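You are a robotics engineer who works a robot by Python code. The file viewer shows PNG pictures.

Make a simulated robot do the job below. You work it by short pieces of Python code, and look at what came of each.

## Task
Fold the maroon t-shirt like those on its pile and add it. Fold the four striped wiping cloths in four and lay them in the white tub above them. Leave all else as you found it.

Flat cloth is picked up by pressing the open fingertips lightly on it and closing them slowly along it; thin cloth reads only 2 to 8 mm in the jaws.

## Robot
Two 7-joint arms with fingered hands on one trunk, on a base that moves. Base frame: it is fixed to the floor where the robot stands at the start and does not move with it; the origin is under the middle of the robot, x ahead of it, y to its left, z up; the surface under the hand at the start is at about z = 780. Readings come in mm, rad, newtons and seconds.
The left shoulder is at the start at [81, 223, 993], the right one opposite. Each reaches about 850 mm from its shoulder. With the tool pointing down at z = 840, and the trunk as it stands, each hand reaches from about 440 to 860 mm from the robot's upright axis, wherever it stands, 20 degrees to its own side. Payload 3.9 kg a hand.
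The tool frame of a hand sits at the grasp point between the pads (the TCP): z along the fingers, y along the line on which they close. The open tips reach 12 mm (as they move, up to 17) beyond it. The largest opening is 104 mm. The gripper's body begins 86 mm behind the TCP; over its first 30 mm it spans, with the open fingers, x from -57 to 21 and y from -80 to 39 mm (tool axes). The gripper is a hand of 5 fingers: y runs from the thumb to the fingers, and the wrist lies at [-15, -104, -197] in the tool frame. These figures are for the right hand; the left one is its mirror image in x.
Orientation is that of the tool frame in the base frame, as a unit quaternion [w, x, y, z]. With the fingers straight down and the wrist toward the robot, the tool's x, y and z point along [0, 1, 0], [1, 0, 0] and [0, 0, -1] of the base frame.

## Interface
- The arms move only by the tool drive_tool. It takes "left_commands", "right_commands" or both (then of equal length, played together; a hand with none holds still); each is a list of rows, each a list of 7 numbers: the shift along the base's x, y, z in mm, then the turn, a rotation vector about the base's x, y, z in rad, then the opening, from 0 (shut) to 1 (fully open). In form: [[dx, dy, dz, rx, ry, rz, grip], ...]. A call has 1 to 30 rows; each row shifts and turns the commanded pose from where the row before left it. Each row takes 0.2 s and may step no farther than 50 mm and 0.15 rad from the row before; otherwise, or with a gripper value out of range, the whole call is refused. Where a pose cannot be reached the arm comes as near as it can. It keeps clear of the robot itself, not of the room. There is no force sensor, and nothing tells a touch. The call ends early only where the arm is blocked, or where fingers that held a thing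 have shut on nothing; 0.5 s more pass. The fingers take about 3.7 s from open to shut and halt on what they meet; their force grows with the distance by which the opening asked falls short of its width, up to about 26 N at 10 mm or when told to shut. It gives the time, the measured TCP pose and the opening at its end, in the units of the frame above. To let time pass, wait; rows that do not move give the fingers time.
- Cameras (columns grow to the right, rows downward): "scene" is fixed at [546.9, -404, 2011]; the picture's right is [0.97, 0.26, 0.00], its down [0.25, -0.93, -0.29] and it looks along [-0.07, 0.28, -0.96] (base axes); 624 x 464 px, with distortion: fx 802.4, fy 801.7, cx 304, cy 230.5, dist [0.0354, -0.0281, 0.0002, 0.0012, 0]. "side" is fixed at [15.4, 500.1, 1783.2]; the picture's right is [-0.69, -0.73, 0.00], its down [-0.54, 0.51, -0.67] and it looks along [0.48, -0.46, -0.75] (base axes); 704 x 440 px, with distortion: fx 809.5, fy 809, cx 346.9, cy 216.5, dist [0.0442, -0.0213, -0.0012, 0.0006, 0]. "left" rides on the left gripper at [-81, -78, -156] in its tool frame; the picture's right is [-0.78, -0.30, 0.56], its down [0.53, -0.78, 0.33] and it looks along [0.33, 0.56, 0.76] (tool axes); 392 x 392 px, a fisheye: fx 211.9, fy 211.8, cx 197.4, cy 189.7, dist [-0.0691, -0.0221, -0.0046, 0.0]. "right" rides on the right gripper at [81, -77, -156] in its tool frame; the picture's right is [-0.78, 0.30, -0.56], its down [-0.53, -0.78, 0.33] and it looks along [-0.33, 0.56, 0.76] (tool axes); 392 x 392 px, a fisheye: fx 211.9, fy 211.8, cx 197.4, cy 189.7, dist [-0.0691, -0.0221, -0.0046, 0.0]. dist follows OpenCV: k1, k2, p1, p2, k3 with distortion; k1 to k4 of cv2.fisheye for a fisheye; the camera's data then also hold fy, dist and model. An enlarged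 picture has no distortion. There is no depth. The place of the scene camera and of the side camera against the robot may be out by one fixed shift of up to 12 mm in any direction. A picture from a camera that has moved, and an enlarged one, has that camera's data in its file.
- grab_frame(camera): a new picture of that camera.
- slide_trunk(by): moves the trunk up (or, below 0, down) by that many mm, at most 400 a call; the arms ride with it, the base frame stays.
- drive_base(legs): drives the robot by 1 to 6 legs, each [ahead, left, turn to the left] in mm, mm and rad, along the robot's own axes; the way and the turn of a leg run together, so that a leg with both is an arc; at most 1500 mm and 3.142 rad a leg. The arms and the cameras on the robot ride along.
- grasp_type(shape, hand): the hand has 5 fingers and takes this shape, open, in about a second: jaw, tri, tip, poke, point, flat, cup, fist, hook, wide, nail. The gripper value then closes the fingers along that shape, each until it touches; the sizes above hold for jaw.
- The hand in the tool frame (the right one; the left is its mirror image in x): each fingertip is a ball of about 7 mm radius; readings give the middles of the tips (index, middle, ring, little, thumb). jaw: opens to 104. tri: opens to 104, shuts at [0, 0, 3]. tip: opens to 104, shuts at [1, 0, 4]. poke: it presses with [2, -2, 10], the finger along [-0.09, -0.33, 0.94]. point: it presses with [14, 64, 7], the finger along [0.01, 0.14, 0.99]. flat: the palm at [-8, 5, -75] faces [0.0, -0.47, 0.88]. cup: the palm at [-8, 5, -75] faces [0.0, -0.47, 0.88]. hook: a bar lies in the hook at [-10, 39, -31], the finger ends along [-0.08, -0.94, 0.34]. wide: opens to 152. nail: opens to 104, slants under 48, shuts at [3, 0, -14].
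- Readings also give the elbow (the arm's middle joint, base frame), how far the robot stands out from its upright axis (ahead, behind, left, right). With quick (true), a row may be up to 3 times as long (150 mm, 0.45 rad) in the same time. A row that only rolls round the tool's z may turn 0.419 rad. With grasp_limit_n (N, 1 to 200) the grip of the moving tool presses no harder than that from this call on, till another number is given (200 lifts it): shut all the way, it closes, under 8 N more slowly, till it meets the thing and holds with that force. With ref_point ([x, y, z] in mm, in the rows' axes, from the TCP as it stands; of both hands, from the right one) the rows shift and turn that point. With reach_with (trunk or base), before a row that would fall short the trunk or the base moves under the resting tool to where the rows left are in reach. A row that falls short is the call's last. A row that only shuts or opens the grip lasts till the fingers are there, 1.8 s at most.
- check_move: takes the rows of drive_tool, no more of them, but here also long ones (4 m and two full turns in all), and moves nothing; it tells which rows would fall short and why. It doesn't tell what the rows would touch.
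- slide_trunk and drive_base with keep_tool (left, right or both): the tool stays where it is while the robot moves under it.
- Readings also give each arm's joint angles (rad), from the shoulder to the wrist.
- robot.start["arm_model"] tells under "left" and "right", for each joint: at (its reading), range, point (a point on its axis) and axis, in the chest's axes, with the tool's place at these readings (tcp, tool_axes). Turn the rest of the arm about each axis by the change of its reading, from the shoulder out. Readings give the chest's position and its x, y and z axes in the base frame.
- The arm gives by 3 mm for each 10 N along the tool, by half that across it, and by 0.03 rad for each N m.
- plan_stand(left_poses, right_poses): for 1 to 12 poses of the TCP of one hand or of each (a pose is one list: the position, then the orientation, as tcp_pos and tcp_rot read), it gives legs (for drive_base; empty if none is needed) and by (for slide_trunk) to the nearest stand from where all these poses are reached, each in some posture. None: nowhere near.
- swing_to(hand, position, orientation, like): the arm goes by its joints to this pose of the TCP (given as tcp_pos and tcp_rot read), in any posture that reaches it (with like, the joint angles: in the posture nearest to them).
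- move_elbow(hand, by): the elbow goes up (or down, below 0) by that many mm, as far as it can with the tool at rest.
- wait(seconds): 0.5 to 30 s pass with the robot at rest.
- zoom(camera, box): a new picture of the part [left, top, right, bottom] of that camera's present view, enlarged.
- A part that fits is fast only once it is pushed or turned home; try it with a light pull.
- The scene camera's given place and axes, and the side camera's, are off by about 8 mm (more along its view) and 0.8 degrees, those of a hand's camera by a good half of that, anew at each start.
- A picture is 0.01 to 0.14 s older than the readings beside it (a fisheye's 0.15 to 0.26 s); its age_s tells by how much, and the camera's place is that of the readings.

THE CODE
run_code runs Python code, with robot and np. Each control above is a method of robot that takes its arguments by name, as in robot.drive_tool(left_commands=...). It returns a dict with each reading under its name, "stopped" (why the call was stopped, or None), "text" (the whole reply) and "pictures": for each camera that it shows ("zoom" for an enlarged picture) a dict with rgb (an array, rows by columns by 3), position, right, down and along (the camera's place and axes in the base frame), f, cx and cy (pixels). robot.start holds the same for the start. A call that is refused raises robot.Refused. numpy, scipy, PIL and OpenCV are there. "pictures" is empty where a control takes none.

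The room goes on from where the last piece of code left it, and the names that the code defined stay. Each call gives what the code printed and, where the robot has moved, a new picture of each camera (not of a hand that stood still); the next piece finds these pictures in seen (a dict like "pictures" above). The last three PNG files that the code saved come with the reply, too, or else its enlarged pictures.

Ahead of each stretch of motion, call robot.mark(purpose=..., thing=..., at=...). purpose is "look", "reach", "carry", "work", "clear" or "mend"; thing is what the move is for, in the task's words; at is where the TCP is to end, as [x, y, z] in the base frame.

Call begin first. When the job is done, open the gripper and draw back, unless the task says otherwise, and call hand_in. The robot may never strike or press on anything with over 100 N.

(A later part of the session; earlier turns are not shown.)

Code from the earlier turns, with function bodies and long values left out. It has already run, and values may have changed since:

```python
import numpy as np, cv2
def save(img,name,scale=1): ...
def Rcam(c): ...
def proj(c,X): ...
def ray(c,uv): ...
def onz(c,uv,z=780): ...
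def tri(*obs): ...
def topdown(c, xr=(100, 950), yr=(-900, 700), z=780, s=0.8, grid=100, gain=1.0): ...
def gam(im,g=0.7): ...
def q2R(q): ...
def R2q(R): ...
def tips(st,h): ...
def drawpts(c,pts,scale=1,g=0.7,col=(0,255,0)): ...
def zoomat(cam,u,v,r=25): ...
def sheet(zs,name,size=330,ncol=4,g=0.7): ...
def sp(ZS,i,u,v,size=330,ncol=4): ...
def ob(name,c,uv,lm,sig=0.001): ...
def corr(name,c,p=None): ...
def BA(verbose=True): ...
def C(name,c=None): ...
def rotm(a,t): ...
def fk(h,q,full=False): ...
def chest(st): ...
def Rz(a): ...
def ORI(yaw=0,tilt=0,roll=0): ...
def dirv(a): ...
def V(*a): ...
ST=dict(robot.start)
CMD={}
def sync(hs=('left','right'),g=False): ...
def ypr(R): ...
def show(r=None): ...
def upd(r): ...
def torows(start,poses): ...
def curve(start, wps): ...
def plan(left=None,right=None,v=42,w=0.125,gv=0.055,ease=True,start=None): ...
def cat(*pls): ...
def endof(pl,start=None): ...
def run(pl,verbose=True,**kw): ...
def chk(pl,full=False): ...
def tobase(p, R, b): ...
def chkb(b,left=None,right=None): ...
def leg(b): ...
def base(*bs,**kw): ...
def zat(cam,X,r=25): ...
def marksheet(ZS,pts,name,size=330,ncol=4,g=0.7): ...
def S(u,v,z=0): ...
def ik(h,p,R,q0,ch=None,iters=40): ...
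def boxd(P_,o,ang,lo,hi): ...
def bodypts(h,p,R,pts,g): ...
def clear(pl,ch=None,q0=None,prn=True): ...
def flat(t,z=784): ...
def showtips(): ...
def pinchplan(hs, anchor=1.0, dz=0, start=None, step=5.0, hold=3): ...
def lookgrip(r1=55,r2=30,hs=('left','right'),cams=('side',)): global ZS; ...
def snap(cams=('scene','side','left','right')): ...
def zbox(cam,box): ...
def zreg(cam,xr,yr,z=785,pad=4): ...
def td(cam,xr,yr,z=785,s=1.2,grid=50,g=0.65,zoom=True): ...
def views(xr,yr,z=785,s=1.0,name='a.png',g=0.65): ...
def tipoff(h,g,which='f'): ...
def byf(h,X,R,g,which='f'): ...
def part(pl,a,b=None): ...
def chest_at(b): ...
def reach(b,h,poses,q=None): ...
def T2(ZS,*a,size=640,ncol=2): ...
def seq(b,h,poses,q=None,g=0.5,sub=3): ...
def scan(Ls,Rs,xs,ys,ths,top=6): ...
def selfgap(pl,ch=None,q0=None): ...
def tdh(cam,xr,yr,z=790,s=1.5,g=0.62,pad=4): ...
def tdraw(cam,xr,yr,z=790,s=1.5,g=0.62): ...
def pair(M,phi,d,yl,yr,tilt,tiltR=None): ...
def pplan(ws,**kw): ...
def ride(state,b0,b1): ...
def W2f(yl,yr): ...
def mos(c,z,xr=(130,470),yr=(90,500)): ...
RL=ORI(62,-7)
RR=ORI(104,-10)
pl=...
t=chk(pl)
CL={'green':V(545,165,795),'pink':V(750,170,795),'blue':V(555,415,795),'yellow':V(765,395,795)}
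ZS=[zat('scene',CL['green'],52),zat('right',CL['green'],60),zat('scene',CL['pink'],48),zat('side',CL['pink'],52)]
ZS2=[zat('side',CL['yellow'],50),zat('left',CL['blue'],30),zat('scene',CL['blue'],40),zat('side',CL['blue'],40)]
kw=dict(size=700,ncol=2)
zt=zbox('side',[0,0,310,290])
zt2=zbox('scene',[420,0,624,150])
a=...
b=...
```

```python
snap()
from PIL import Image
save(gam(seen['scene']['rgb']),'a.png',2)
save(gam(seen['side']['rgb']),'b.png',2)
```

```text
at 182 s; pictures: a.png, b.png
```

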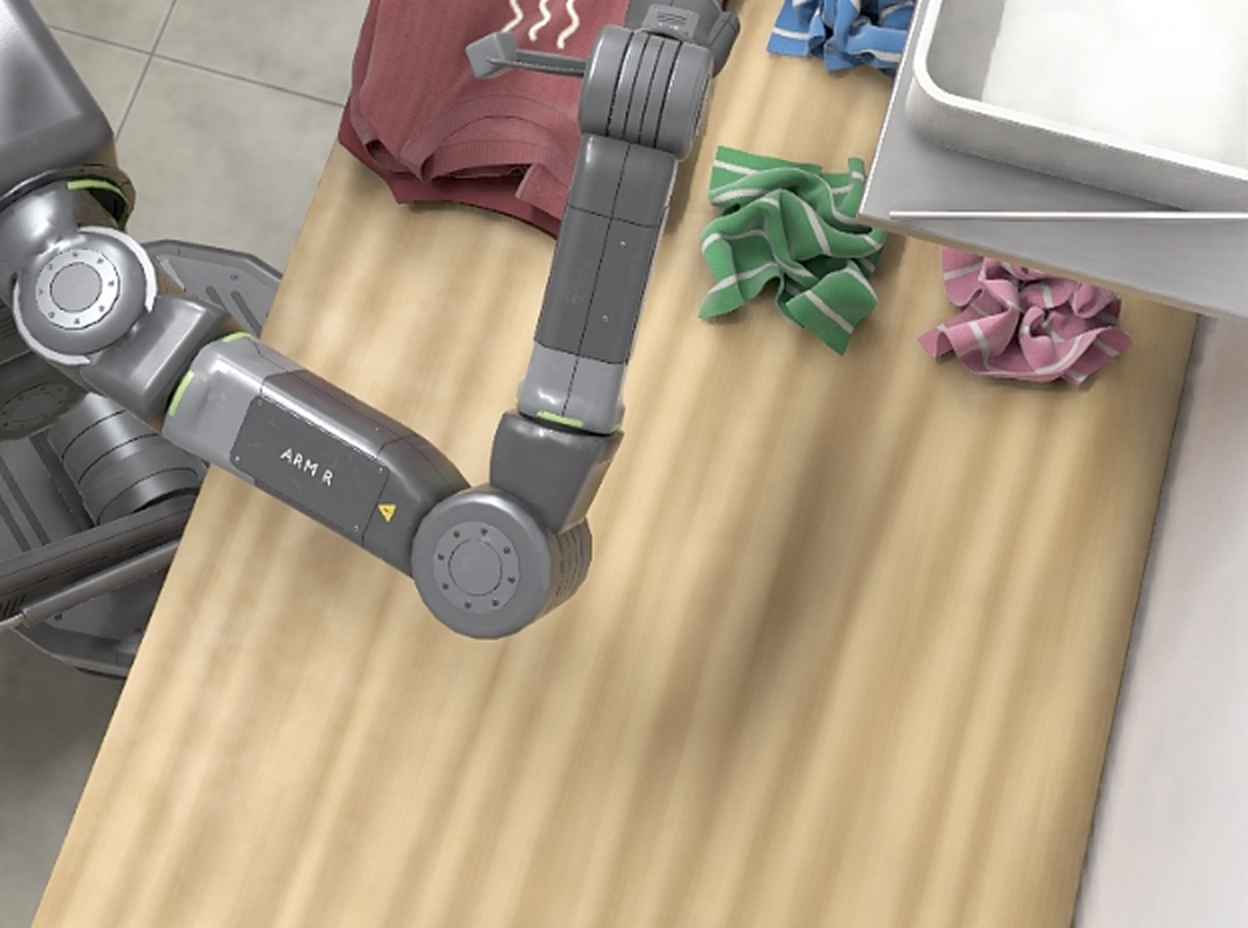

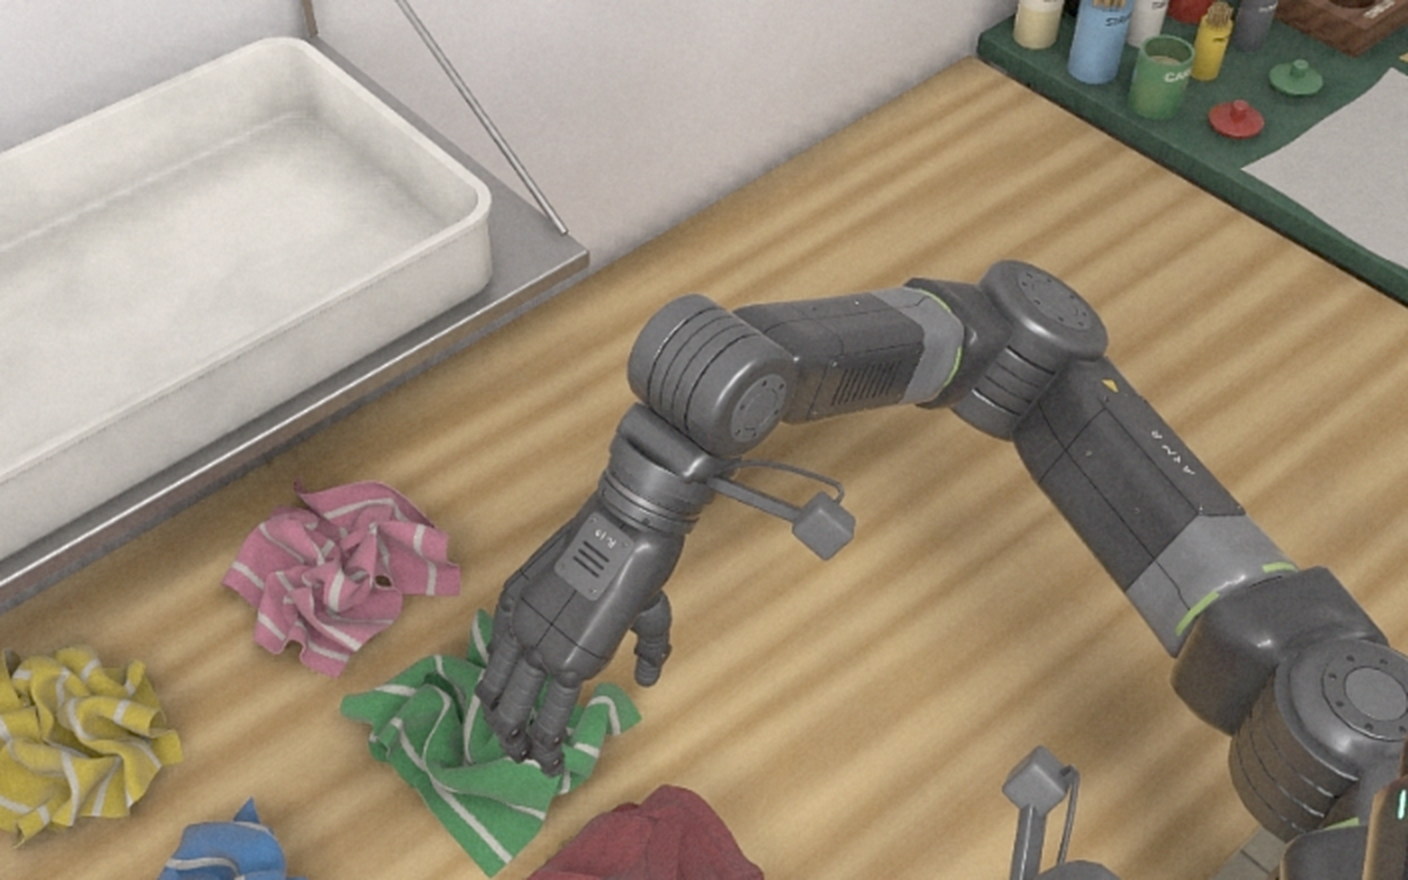

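```python
G=V(545,165,795)
ZS=[zat('scene',G,62),zat('side',G,85),zat('right',G,75),zat('left',G,60)]
sheet(ZS,'s.png',size=640,ncol=2)
save(np.hstack([tdh('scene',(430,680),(30,300),z=784,s=2.6),tdh('side',(430,680),(30,300),z=784,s=2.6)]),'a.png')
```

```text
at 182 s; pictures: s.png, a.png
```

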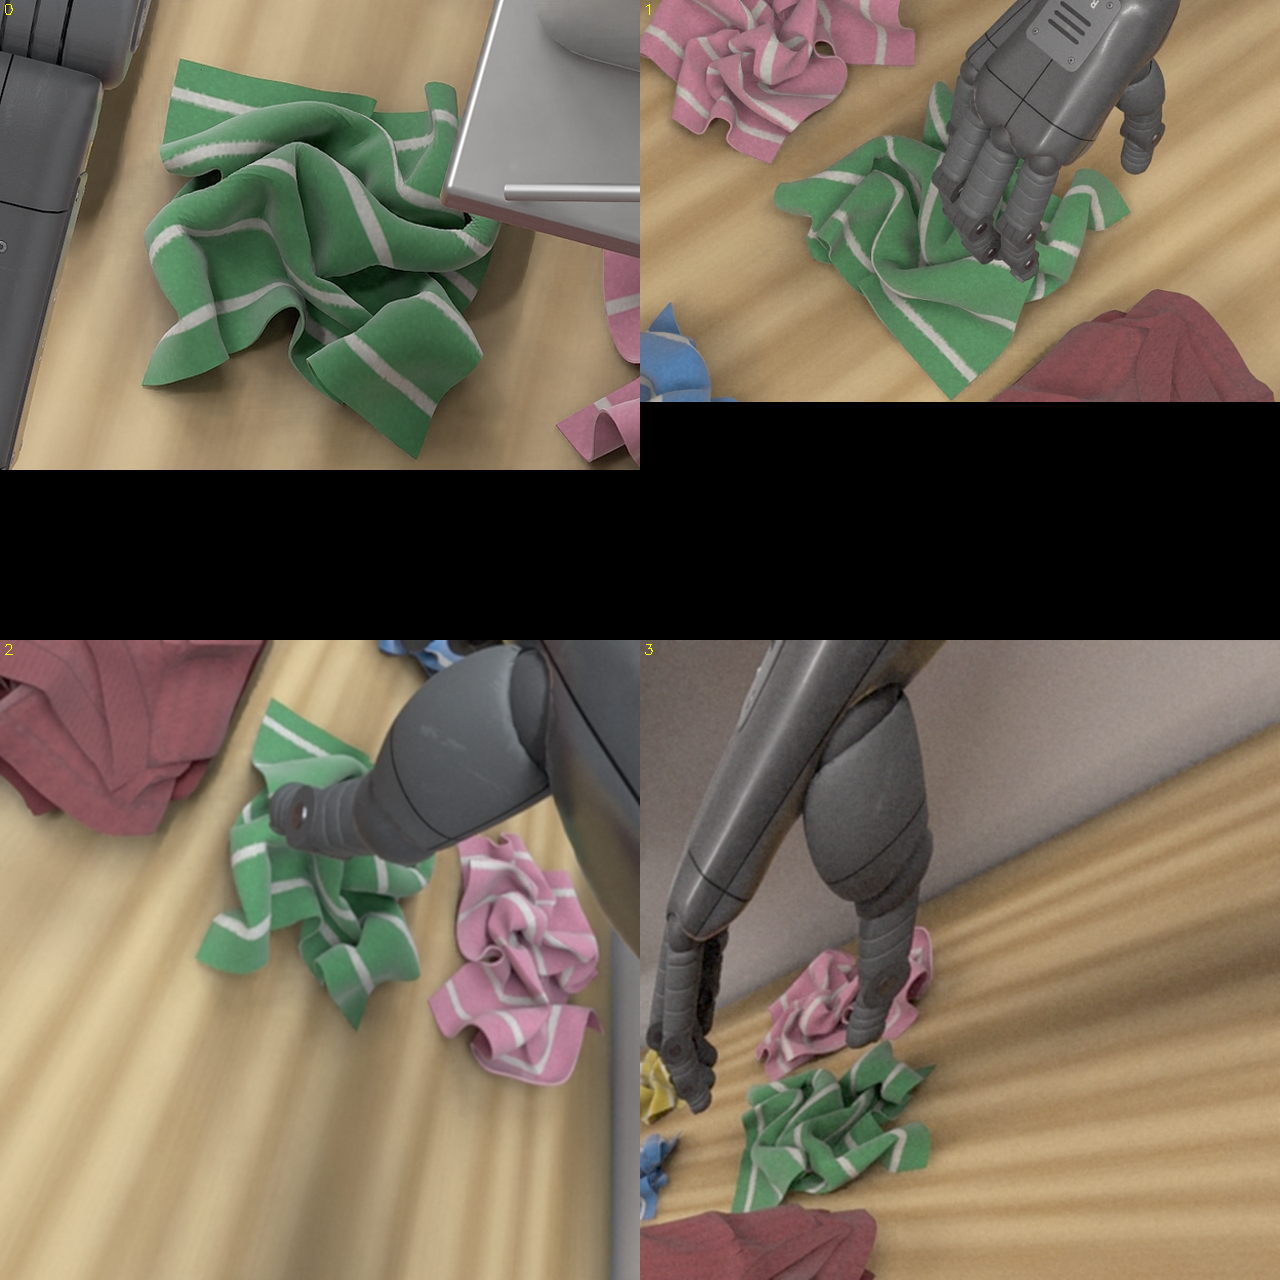

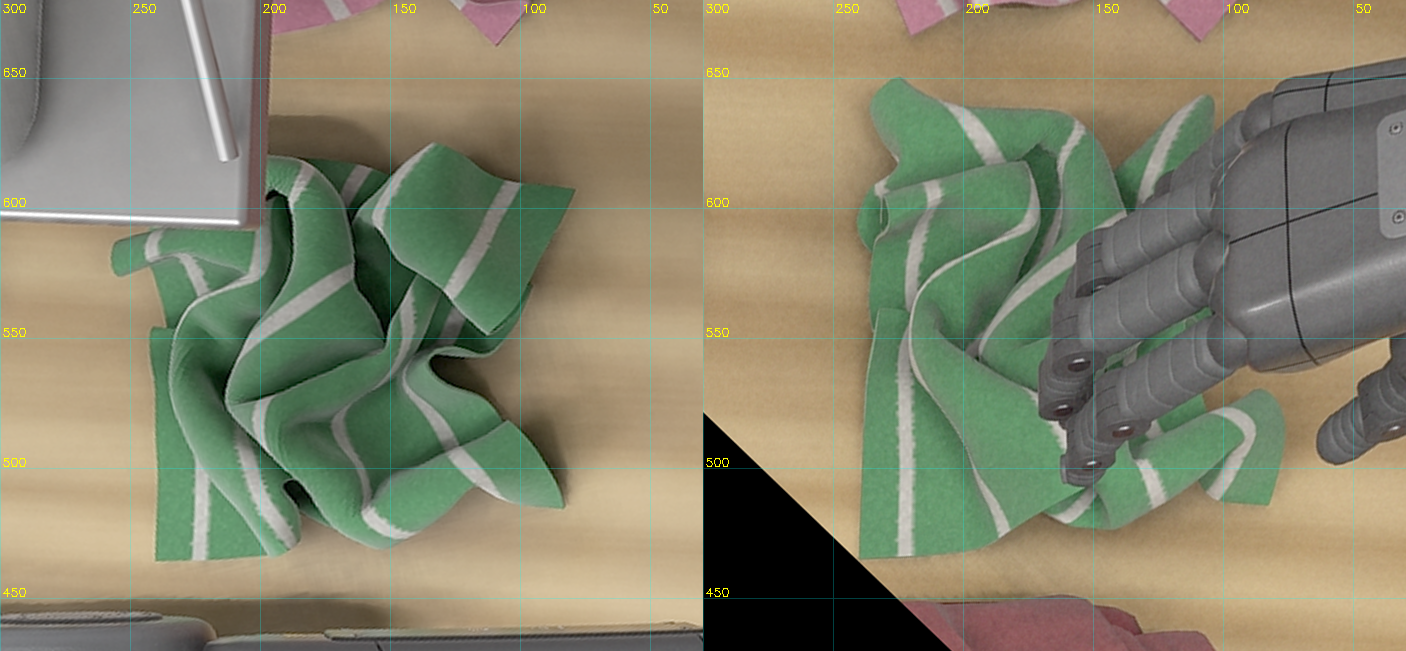

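```python
print('g1',T2(ZS,(0,180,60),(1,952,400),(2,272,698)))
print('g3',T2(ZS,(0,142,386),(1,1130,212),(2,196,958),(3,927,1157)))
print('g4',T2(ZS,(0,417,459),(2,359,1031),(3,935,1066)))
for t,u,v in[(0,180,60),(1,952,400),(0,142,386),(1,1130,212)]:
    z,uv=sp(ZS,t,u,v,640,2); print(t,onz(C(z['cam'],z),uv,782).round(1))
def cyc(My,x0,fa=0):
    f=dirv(fa); l=dirv(fa+90); M=V(x0,My,0)
    L=[(V(470,235,900),ORI(-60,10)),(V(480,235,792),ORI(-60,2)),(V(490,150,1000),ORI(-50,2))]+[(M+f*a+l*118+V(0,0,z),ORI(fa-45,2)) for a,z in[(0,1090),(170,930),(30,800),(30,880)]]+[(M+f*75+V(0,0,792),ORI(fa-90,2)),(M+f*50+V(0,0,1000),ORI(fa-60,2))]
    R=[(V(480,75,900),ORI(45,10)),(V(480,75,792),ORI(45,2)),(V(490,-60,1000),ORI(45,2))]+[(M+f*a-l*118+V(0,0,z),ORI(fa+45,2)) for a,z in[(0,1090),(170,930),(30,800),(30,880)]]
    return L,R
for b in[(0,50,0),(-40,50,0),(-40,0,0),(0,0,0),(-40,50,-0.15),(-20,-40,0)]:
    for My,x0,fa in[(-250,440,0),(-170,390,0),(-150,420,-20)]:
        L,R=cyc(My,x0,fa); a=seq(b,'left',L,g=0.3); c=seq(b,'right',R,g=0.3)
        print(b,(My,x0,fa),a[:4],c[:4])
```

```text
g1 (array([465.9, 239.4, 785.6]), [1.1, 2.0, 2.8])
g3 (array([486.1,  82.4, 788.1]), [1.6, 2.7, 0.8, 2.3])
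g4 (array([609. ,  78.3, 783. ]), [1.3, 4.7, 4.2])
0 [464.8 240.5 782. ]
1 [465.4 239.  782. ]
0 [485.1  83.3 782. ]
1 [486.6  82.  782. ]
(0, 50, 0) (-250, 440, 0) (0.0, 2, 11, 15) (0.17, 6, 0, 96)
(0, 50, 0) (-170, 390, 0) (0.35, 2, 0, 22) (0.24, 6, 0, 96)
(0, 50, 0) (-150, 420, -20) (0.22, 2, 0, -47) (0.16, 4, 0, 96)
(-40, 50, 0) (-250, 440, 0) (-0.06, 4, 107, 15) (0.19, 6, 0, 96)
(-40, 50, 0) (-170, 390, 0) (0.31, 2, 0, 22) (0.26, 6, 0, 96)
(-40, 50, 0) (-150, 420, -20) (0.1, 4, 0, -47) (0.28, 6, 0, 96)
(-40, 0, 0) (-250, 440, 0) (0.1, 2, 0, 15) (0.25, 6, 0, 96)
(-40, 0, 0) (-170, 390, 0) (0.44, 1, 0, 22) (0.31, 6, 0, 96)
(-40, 0, 0) (-150, 420, -20) (0.31, 2, 0, -47) (0.21, 4, 0, 96)
(0, 0, 0) (-250, 440, 0) (0.19, 2, 0, 15) (0.23, 6, 0, 96)
(0, 0, 0) (-170, 390, 0) (0.33, 4, 0, 22) (0.27, 4, 0, 96)
(0, 0, 0) (-150, 420, -20) (0.39, 2, 0, -47) (0.08, 4, 0, 96)
(-40, 50, -0.15) (-250, 440, 0) (0.19, 2, 0, 15) (0.14, 4, 0, 96)
(-40, 50, -0.15) (-170, 390, 0) (0.43, 4, 0, 22) (0.33, 6, 0, 96)
(-40, 50, -0.15) (-150, 420, -20) (0.4, 2, 0, -47) (0.37, 6, 0, 96)
(-20, -40, 0) (-250, 440, 0) (0.3, 2, 0, 15) (0.28, 6, 0, 96)
(-20, -40, 0) (-170, 390, 0) (0.32, 4, 0, 22) (0.28, 4, 0, 96)
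(-20, -40, 0) (-150, 420, -20) (0.48, 2, 0, -47) (0.1, 4, 0, 96)
at 182 s; pictures: none, as the robot has not moved
```

```python
def ridecheck(bs,n=12):
    b0=np.array(ST['robot x, y, heading'],float); prev=b0; res=[]
    for b1 in bs:
        b1=np.array(b1,float)
        for s in np.arange(1,n+1)/n:
            b=prev+(b1-prev)*s; st=ride(CMD,b0,b); ch=chest_at(b); row=[]
            for h in st:
                q,ep,er,pts=ik(h,st[h][0],st[h][1],ST[h+'_joint angles'],ch); X,r=bodypts(h,st[h][0],st[h][1],pts,st[h][2])
                row.append((boxd(X,V(580,29,0),-2.2,V(0,0,1121),V(320,700,1203))-r).min())
            res.append(row)
        prev=b1
    print('shelf clearance',np.array(res).min(0).round(), {h:(st[h][0].round(),ypr(st[h][1])) for h in st})
for b in[(-25,50,0),(-40,50,0),(-10,50,0),(-25,60,-0.08)]:
    L,R=cyc(-180,395,0); a=seq(b,'left',L,g=0.3); c=seq(b,'right',R,g=0.3)
    Lp=[(V(520,230,880),ORI(-40,10)),(V(690,215,792),ORI(-40,2))]; Rp=[(V(520,100,880),ORI(40,10)),(V(685,115,792),ORI(40,2))]
    print(b,a[:4],c[:4],seq(b,'left',Lp,g=.3)[:4],seq(b,'right',Rp,g=.3)[:4])
ridecheck([(-25,50,0)]); ridecheck([(-100,20,0.3),(-25,50,0)])
```

```text
(-25, 50, 0) (0.29, 2, 0, 17) (0.25, 6, 0, 96) (0.52, 4, 0, 53) (0.4, 4, 0, 50)
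(-40, 50, 0) (0.27, 2, 0, 17) (0.25, 6, 0, 96) (0.55, 4, 0, 53) (0.26, 4, 0, 50)
(-10, 50, 0) (0.31, 2, 0, 17) (0.24, 6, 0, 96) (0.46, 4, 0, 53) (0.49, 2, 0, 50)
(-25, 60, -0.08) (0.37, 2, 0, 17) (0.28, 6, 0, 96) (0.45, 4, 0, 53) (0.25, 4, 0, 50)
shelf clearance [179.  59.] {'left': (array([371.,  -7., 968.]), array([-8.5,  2. ,  0. ])), 'right': (array([ 476., -229.,  968.]), array([43.5,  2. ,  0. ]))}
shelf clearance [179.  68.] {'left': (array([371.,  -7., 968.]), array([-8.5,  2. ,  0. ])), 'right': (array([ 476., -229.,  968.]), array([43.5,  2. ,  0. ]))}
at 182 s; pictures: none, as the robot has not moved
```

```python
robot.mark(purpose='reach',thing='green striped cloth',at=[480,160,815])
base((-25,55,-0.03))
GA=0.135
def thumb(h,xy,z,yaw,tilt,g): return byf(h,V(xy[0],xy[1],z),ORI(yaw,tilt),g,'t')
cL=V(465,240); cR=V(486,83)
tL=cL+13*dirv(-45)[:2]; tR=cR+12*dirv(47)[:2]
pl=plan(left=[(V(455,150,945),ORI(-38,6),0.35),thumb('left',tL+V(6,-6),870,-58,10,GA),thumb('left',tL,808,-60,12,GA)],
        right=[(V(492,-20,915),ORI(45,6),0.35),thumb('right',tR+V(0,-10),845,46,10,GA),thumb('right',tR,808,46,12,GA)],v=[45,40,28])
print(len(pl['left']),chk(pl)[:200]); clear(pl); print(selfgap(pl))
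def pilegap(pl):
    out={}
    for h in pl:
        q=ST[h+'_joint angles']; d=[]
        for p,R,g in pl[h]:
            q,ep,er,pts=ik(h,p,R,q); X,r=bodypts(h,p,R,pts,g); d.append((boxd(X,V(0,0,0),0,V(150,115,700),V(432,462,848))-r).min())
        out[h]=(round(min(d),1),int(np.argmin(d)))
    return out
print(pilegap(pl))
```

```text
t 185.2 stopped None base [-24.3, 57.4, -0.041] chest [19.2, 54.9, 1005.6]
  left [367.3, -13.4, 967.5] [-10.3   2.    0.1] w 68.5 cmd [367.3 -13.4 967.5] elb [330.0, 317.0, 1187.0] q [2.438, 0.209, -1.517, 2.054, 1.518, -1.548, 1.733]
  right [464.0, -238.2, 967.8] [41.4  2.1  0.1] w 69.4 cmd [ 464.  -238.2  967.8] elb [170.0, -472.0, 1016.0] q [1.895, 1.203, -1.117, 1.859, 1.796, -1.384, -0.042]
13 every row is in reach
left fingertips at the last pose, as now bent (base frame): [[497.0, 180.0, 819.0], [512.0, 188.0, 819.0], [525.0, 197.0, 823.0], [539.0, 205.0, 835.0], [462.0, 253.0, 803.0]]
ri
left shelf,tub,wall,table,-ep,-er min [111.47 125.95 331.61  95.11  -0.04  -0.  ] at [ 9  9  9 12  8  2] of 13 q [ 1.79  1.19 -1.58  2.03  1.75 -0.71 -0.27]
right shelf,tub,wall,table,-ep,-er min [119.59 153.32 311.6   95.11  -0.15  -0.  ] at [ 8  8  8 12 12 12] of 13 q [ 1.66  0.45 -1.43  1.89  0.94 -0.99  0.72]
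[127. 128. 129. 124. 113. 101.  89.  75.  63.  56.  53.  51.  52.]
{'left': (np.float64(6.4), 12), 'right': (np.float64(46.8), 12)}
at 185 s; pictures: scene, right, left, side
```

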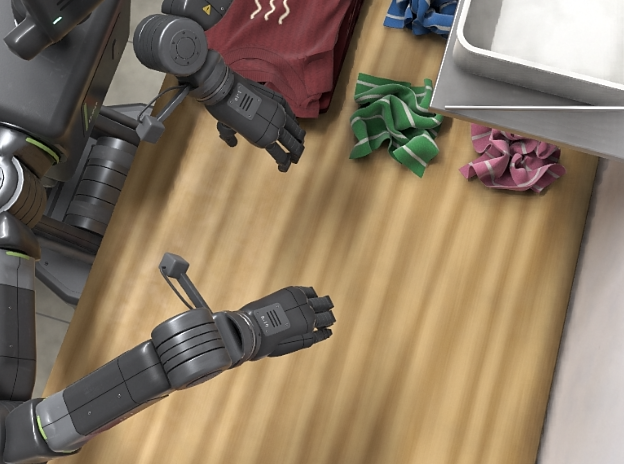

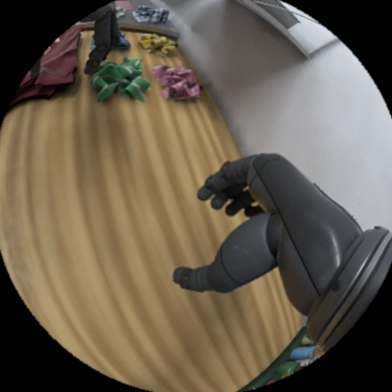

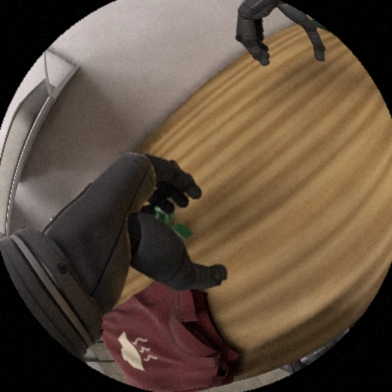

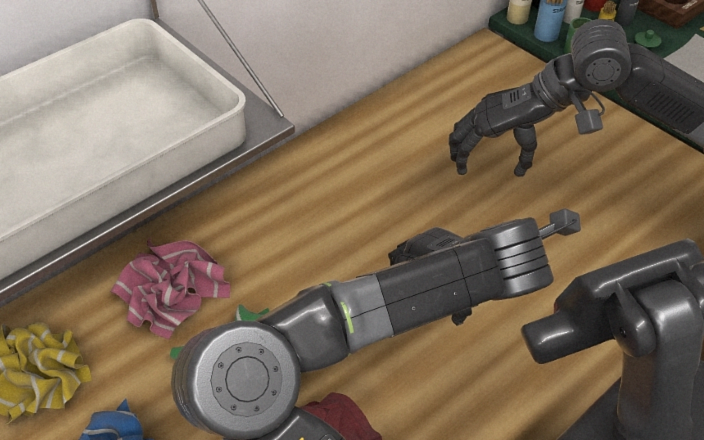

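```python
run(pl); showtips(); snap()
ZS=[zat('left',V(*tL,785),40),zat('right',V(*tR,785),40),zat('scene',V(490,160,790),70),zat('side',V(490,160,790),90)]
marksheet(ZS,[V(*cL,782),V(*cR,782),V(*tL,782),V(*tR,782)],'s.png',size=600,ncol=2)
```

```text
t 189.0 stopped None base [-24.2, 57.4, -0.041] chest [19.8, 57.6, 1006.3]
  left [481.8, 218.2, 814.6] [-59.8  11.9  -0.3] w 13.6 cmd [481.5 218.2 814.4] elb [214.0, 570.0, 994.0] q [1.791, 1.196, -1.574, 2.044, 1.733, -0.714, -0.243]
  right [505.0, 102.4, 814.2] [45.9 11.6  0. ] w 13.6 cmd [504.3 102.2 814.4] elb [343.0, -304.0, 954.0] q [1.662, 0.45, -1.424, 1.901, 0.942, -1.002, 0.719]
  left [[-6.3, 14.1, 3.7], [11.5, 15.2, 3.9], [27.1, 15.3, 0.1], [43.1, 17.3, -12.0], [-0.2, -13.5, 3.0]] z [813.9 813.9 817.6 829.7 808.9]
  right [[5.9, 13.6, 4.0], [-11.1, 14.4, 3.9], [-26.1, 14.5, 0.3], [-43.5, 17.3, -12.2], [0.0, -14.8, 2.9]] z [813.  813.3 816.8 829.6 808.4]
at 189 s; pictures: scene, right, left, side, s.png
```

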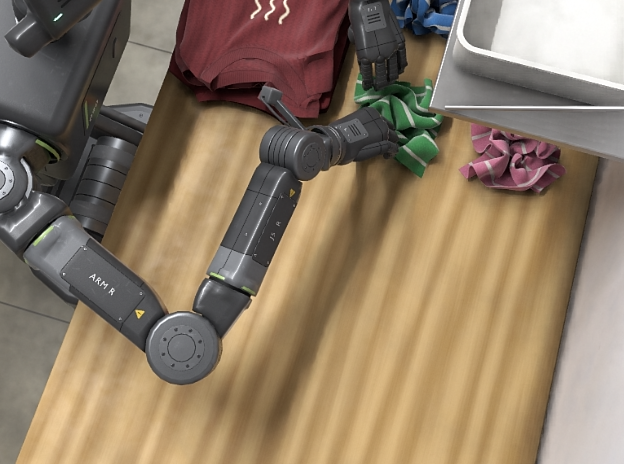

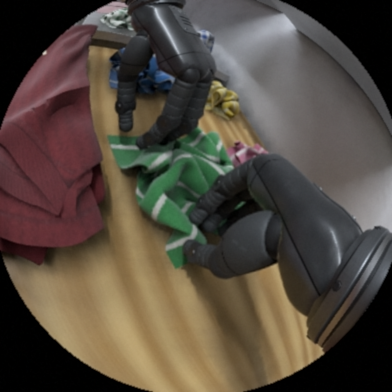

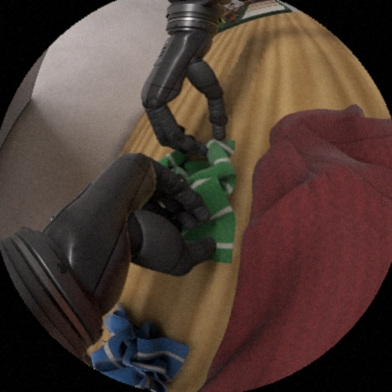

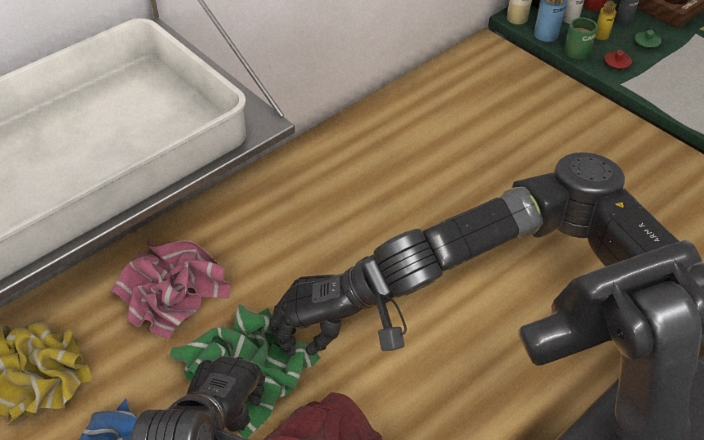

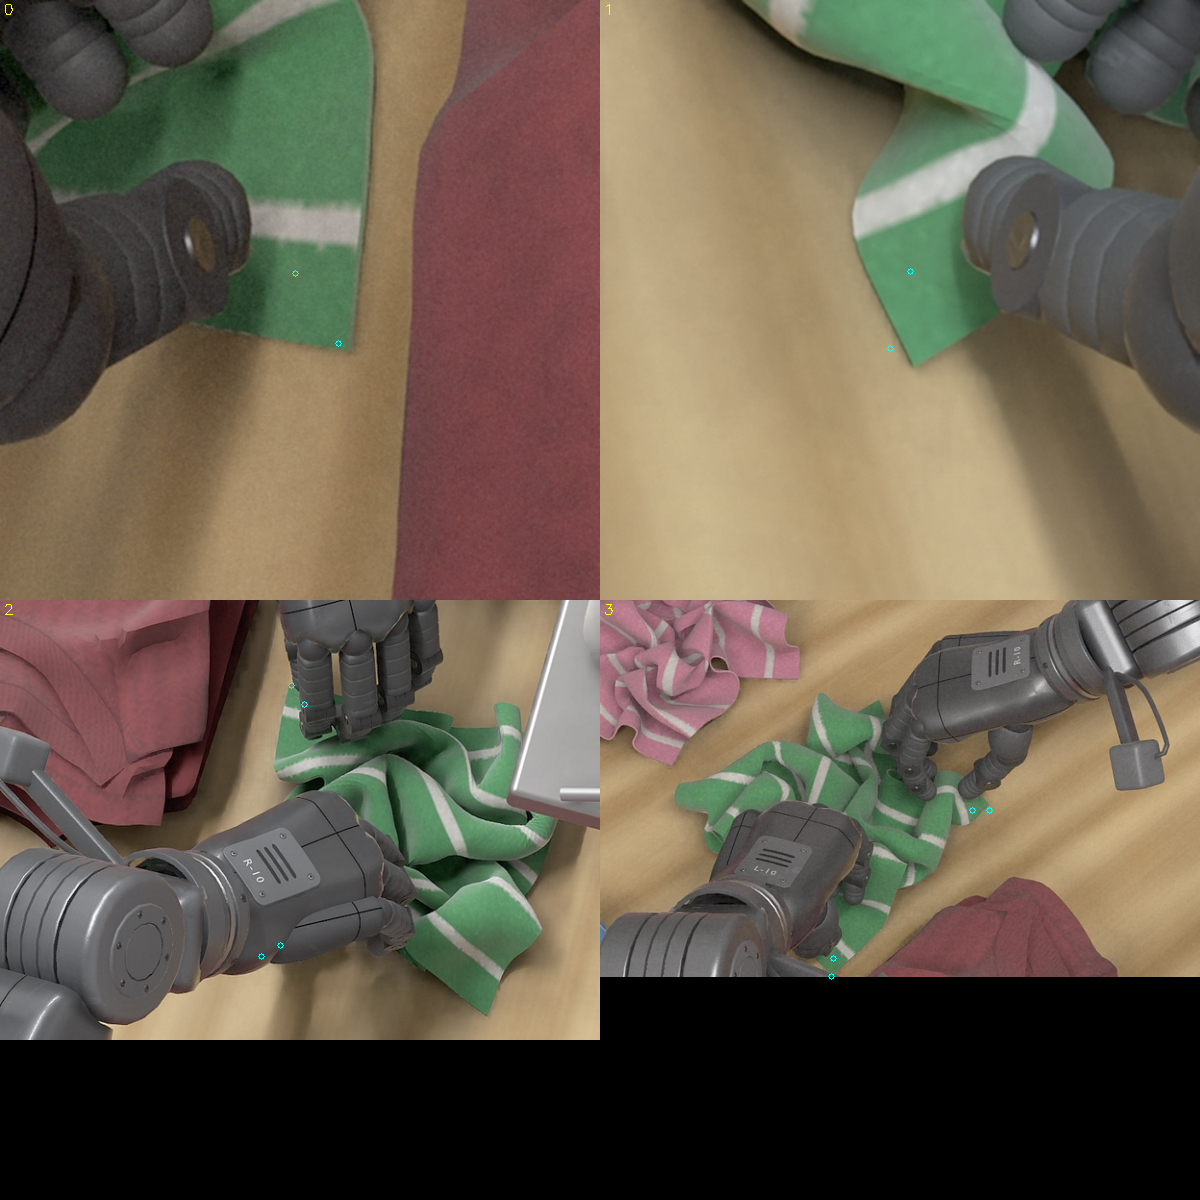

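```python
robot.mark(purpose='work',thing='green striped cloth: draw its two corners out flat',at=[480,165,792])
GB=0.35
tR=tR+V(2,0)
eL=tL+V(0,36); eR=tR+V(-32,-26)
p1=plan(left=[thumb('left',tL,786.8,-60,12,GA)],right=[thumb('right',tR,786.8,46,12,GA)],v=9,ease=False)
p2=plan(left=[thumb('left',eL,786.8,-58,6.5,GB)],right=[thumb('right',eR,786.8,46,6.5,GB)],v=9,gv=0.045,start=endof(p1))
pl=cat(p1,p2); print(len(pl['left']),pilegap(pl))
run(pl); showtips(); snap()
def lookc(r=45):
    global ZS
    ZS=[zat(h,V(*ST[h+'_tcp_pos'][:2],788),r) for h in('left','right')]
    M=(np.array(ST['left_tcp_pos'])+ST['right_tcp_pos'])/2
    ZS+=[zat('scene',M+V(30,0,0),85),zat('side',M+V(30,0,0),105)]
    sheet(ZS,'s.png',size=600,ncol=2)
lookc()
```

```text
9 {'left': (np.float64(3.9), 1), 'right': (np.float64(46.4), 0)}
t 191.3 stopped None base [-24.2, 57.4, -0.041] chest [19.0, 57.4, 1006.5]
  left [488.7, 243.3, 795.8] [-57.9   6.4  -0.4] w 39.7 cmd [488.1 244.6 793. ] elb [217.0, 569.0, 992.0] q [1.78, 1.187, -1.581, 1.984, 1.714, -0.796, -0.246]
  right [483.4, 84.4, 795.5] [46.1  6.5 -0.1] w 40.0 cmd [482.4  84.6 793. ] elb [339.0, -312.1, 952.0] q [1.655, 0.476, -1.442, 1.948, 0.986, -1.065, 0.714]
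  left [[-5.8, 24.1, 4.3], [10.8, 24.6, 3.5], [27.0, 24.7, 0.0], [43.5, 27.4, -12.8], [-0.2, -30.7, 2.8]] z [794.3 795.  798.4 811.3 789.6]
  right [[5.8, 25.2, 3.6], [-11.1, 23.8, 3.6], [-26.8, 23.0, 0.0], [-43.4, 25.1, -11.6], [-0.1, -30.3, 3.1]] z [794.8 794.6 798.1 809.9 789. ]
at 192 s; pictures: scene, right, left, side, s.png
```

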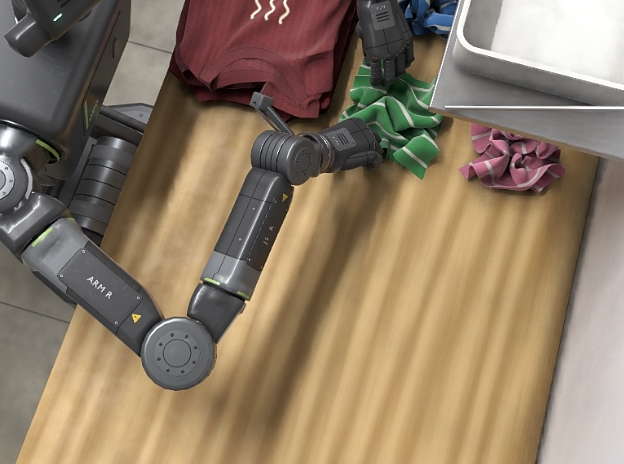

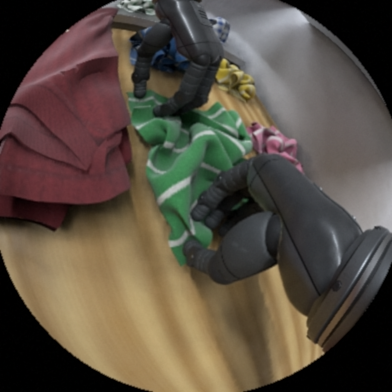

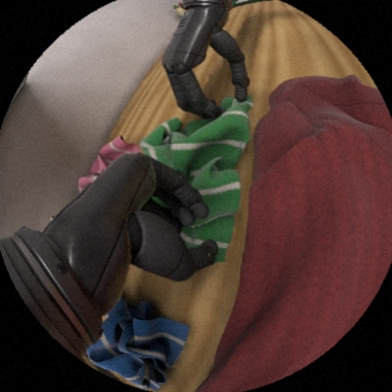

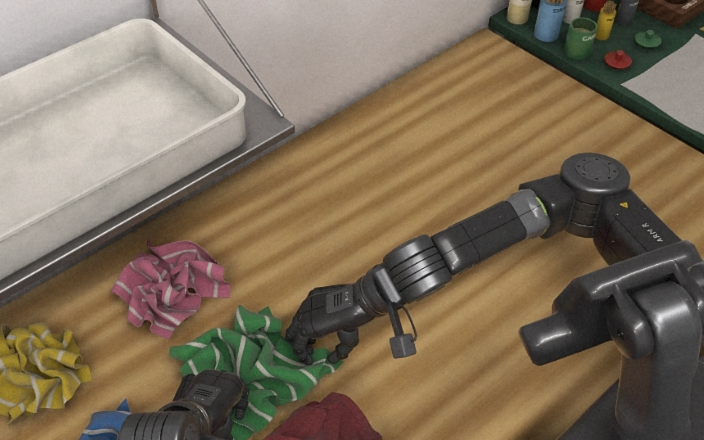

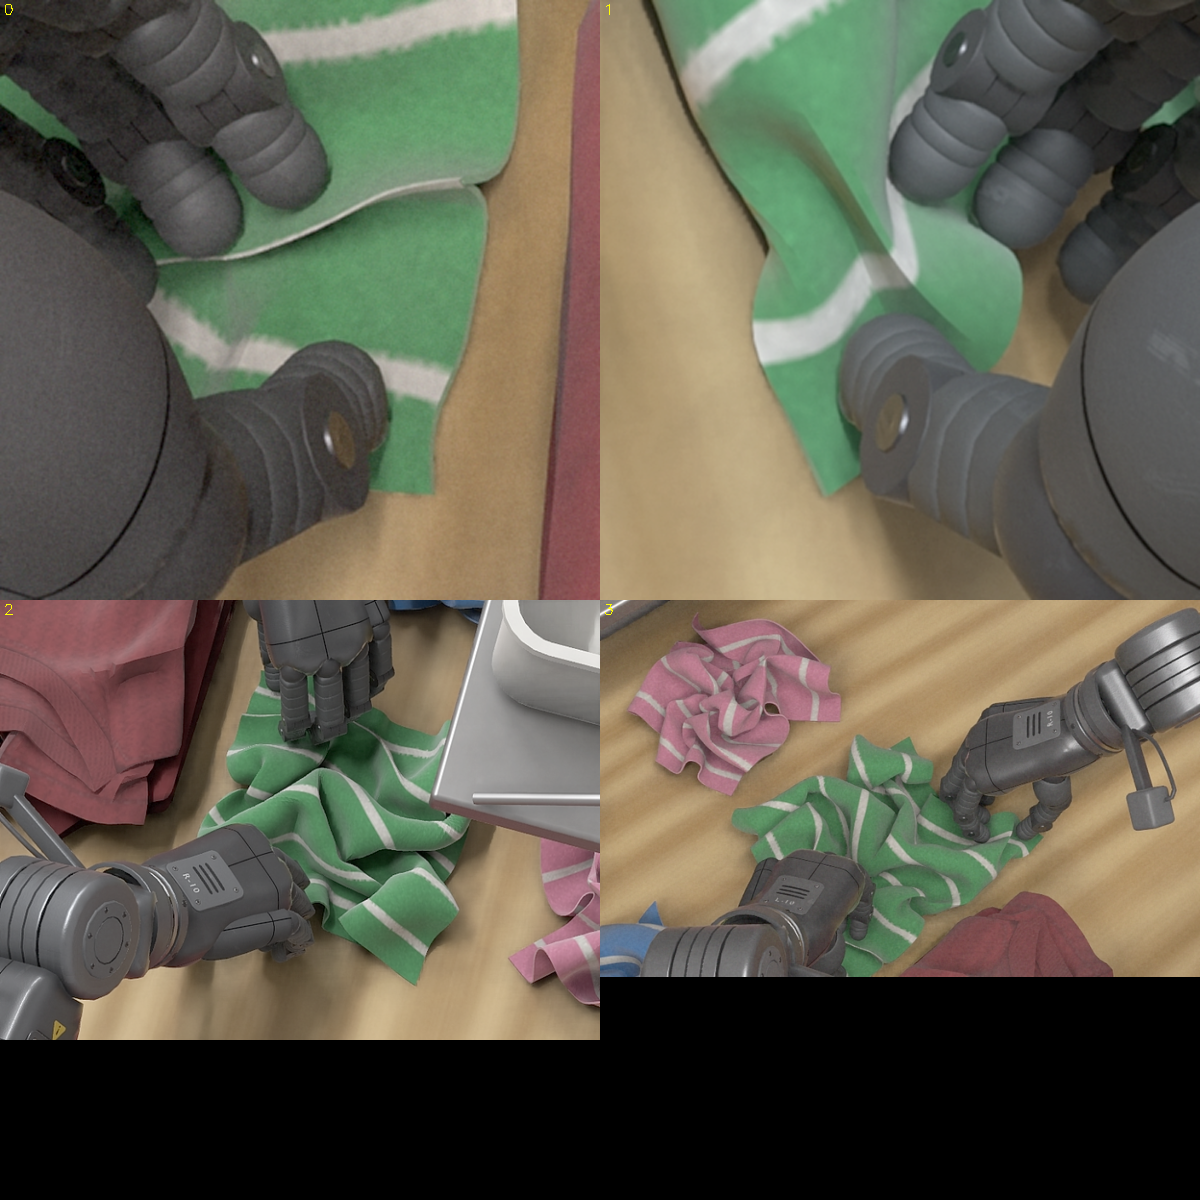

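```python
ZS=[zat('left',V(480,160,795),55),zat('right',V(480,170,795),55),zat('side',V(500,160,795),75),zat('scene',V(520,170,795),62)]
sheet(ZS,'s.png',size=700,ncol=2)
```

```text
at 192 s; pictures: s.png
```

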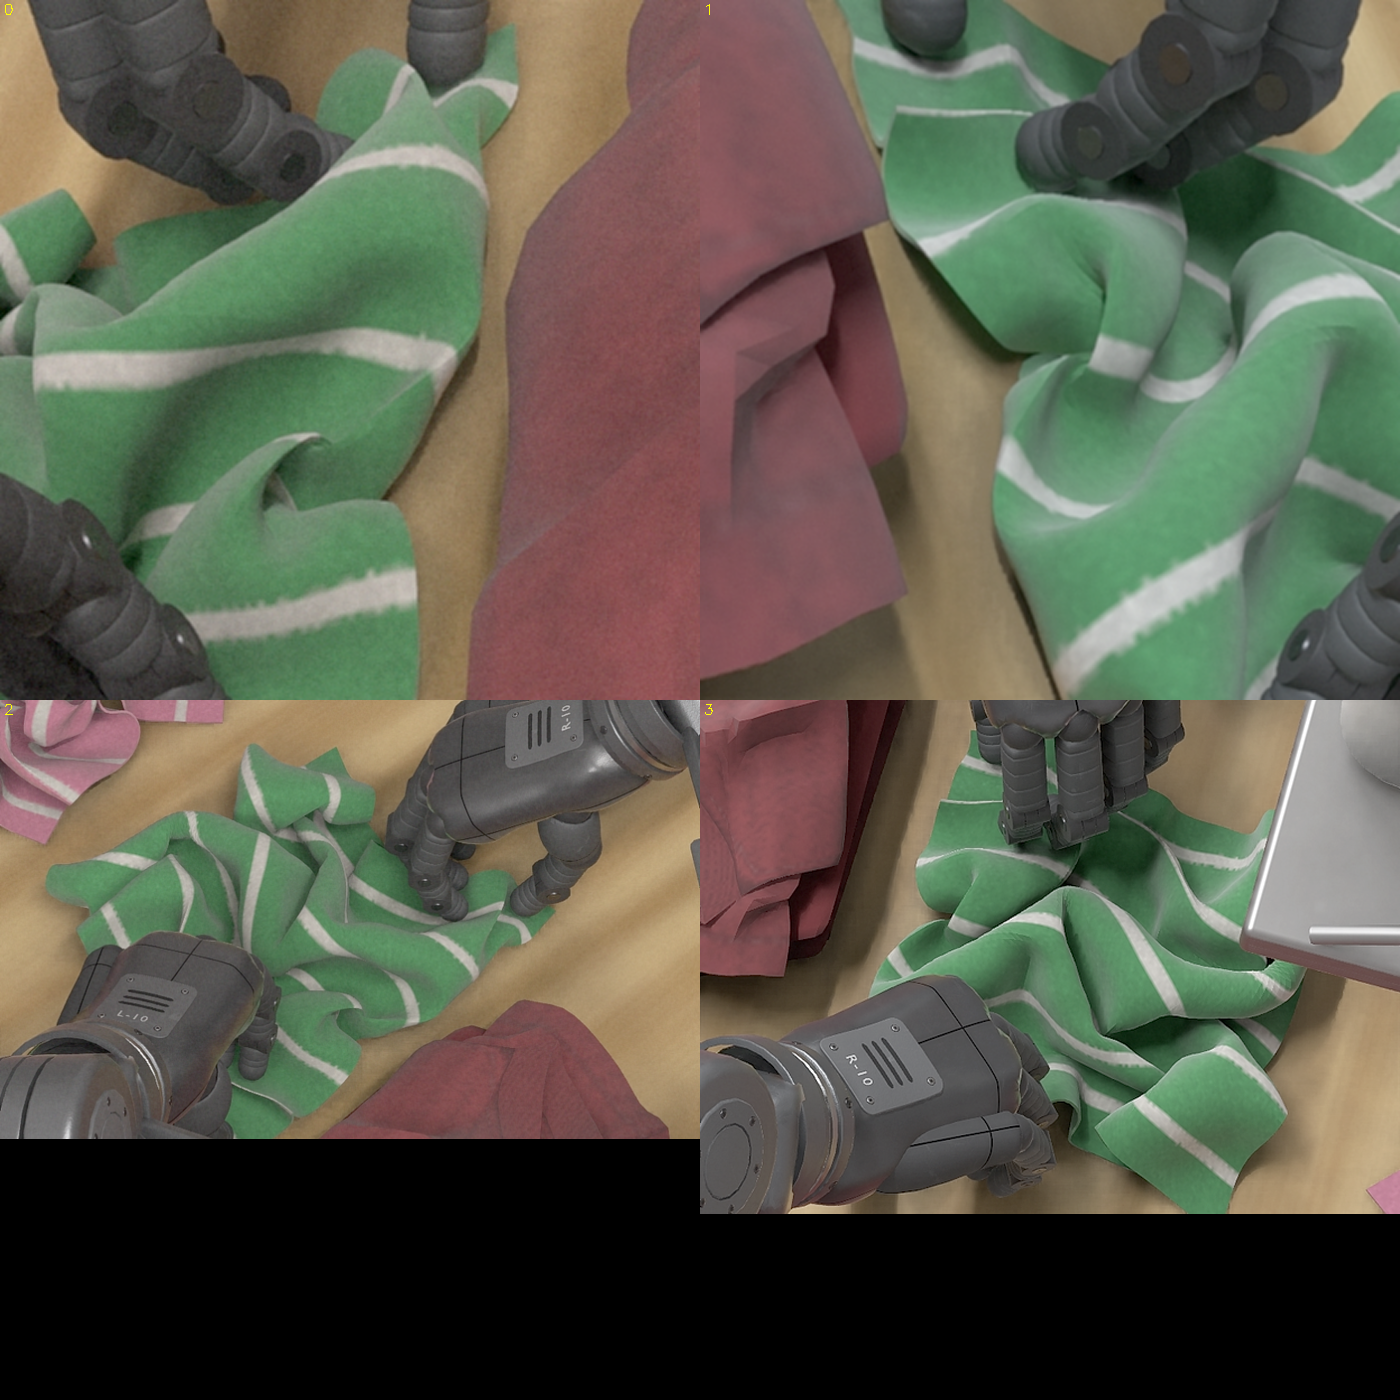

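```python
mL=eL+V(0,8); mR=eR+V(-6,-7)
eL2=eL+V(0,32); eR2=eR+V(-22,-26)
pl=plan(left=[thumb('left',mL,786.8,-65,19,GB),thumb('left',eL2,786.8,-66,20,GB)],right=[thumb('right',mR,786.8,46,20,GB),thumb('right',eR2,786.8,46,21,GB)],v=11,ease=False)
print(len(pl['left']),pilegap(pl),chk(pl)[:30])
run(pl); showtips(); snap(); lookc()
```

```text
5 {'left': (np.float64(7.9), 1), 'right': (np.float64(42.7), 4)} every row is in reach
left fin
t 193.7 stopped None base [-24.2, 57.4, -0.041] chest [19.3, 57.4, 1006.1]
  left [484.4, 275.9, 800.5] [-66.   20.2  -0.3] w 33.2 cmd [484.  276.9 798.9] elb [170.0, 588.0, 977.0] q [1.578, 1.333, -1.442, 1.901, 2.224, -0.714, -0.92]
  right [459.4, 57.0, 799.9] [46.  20.6 -0.1] w 20.5 cmd [458.7  56.9 799.4] elb [294.0, -370.0, 920.0] q [1.51, 0.689, -1.408, 2.201, 0.663, -0.909, 0.852]
  left [[-5.6, 24.7, 3.7], [10.8, 24.6, 3.5], [27.0, 24.3, -0.3], [42.2, 25.8, -11.9], [0.2, -24.3, 3.2]] z [805.6 805.7 809.  820.4 789.1]
  right [[5.8, 15.5, 3.0], [-10.8, 15.9, 3.8], [-26.9, 11.0, -0.3], [-43.4, 11.4, -12.0], [0.5, -19.7, 3.2]] z [802.5 802.  804.1 815.2 790. ]
at 194 s; pictures: scene, right, left, side, s.png
```

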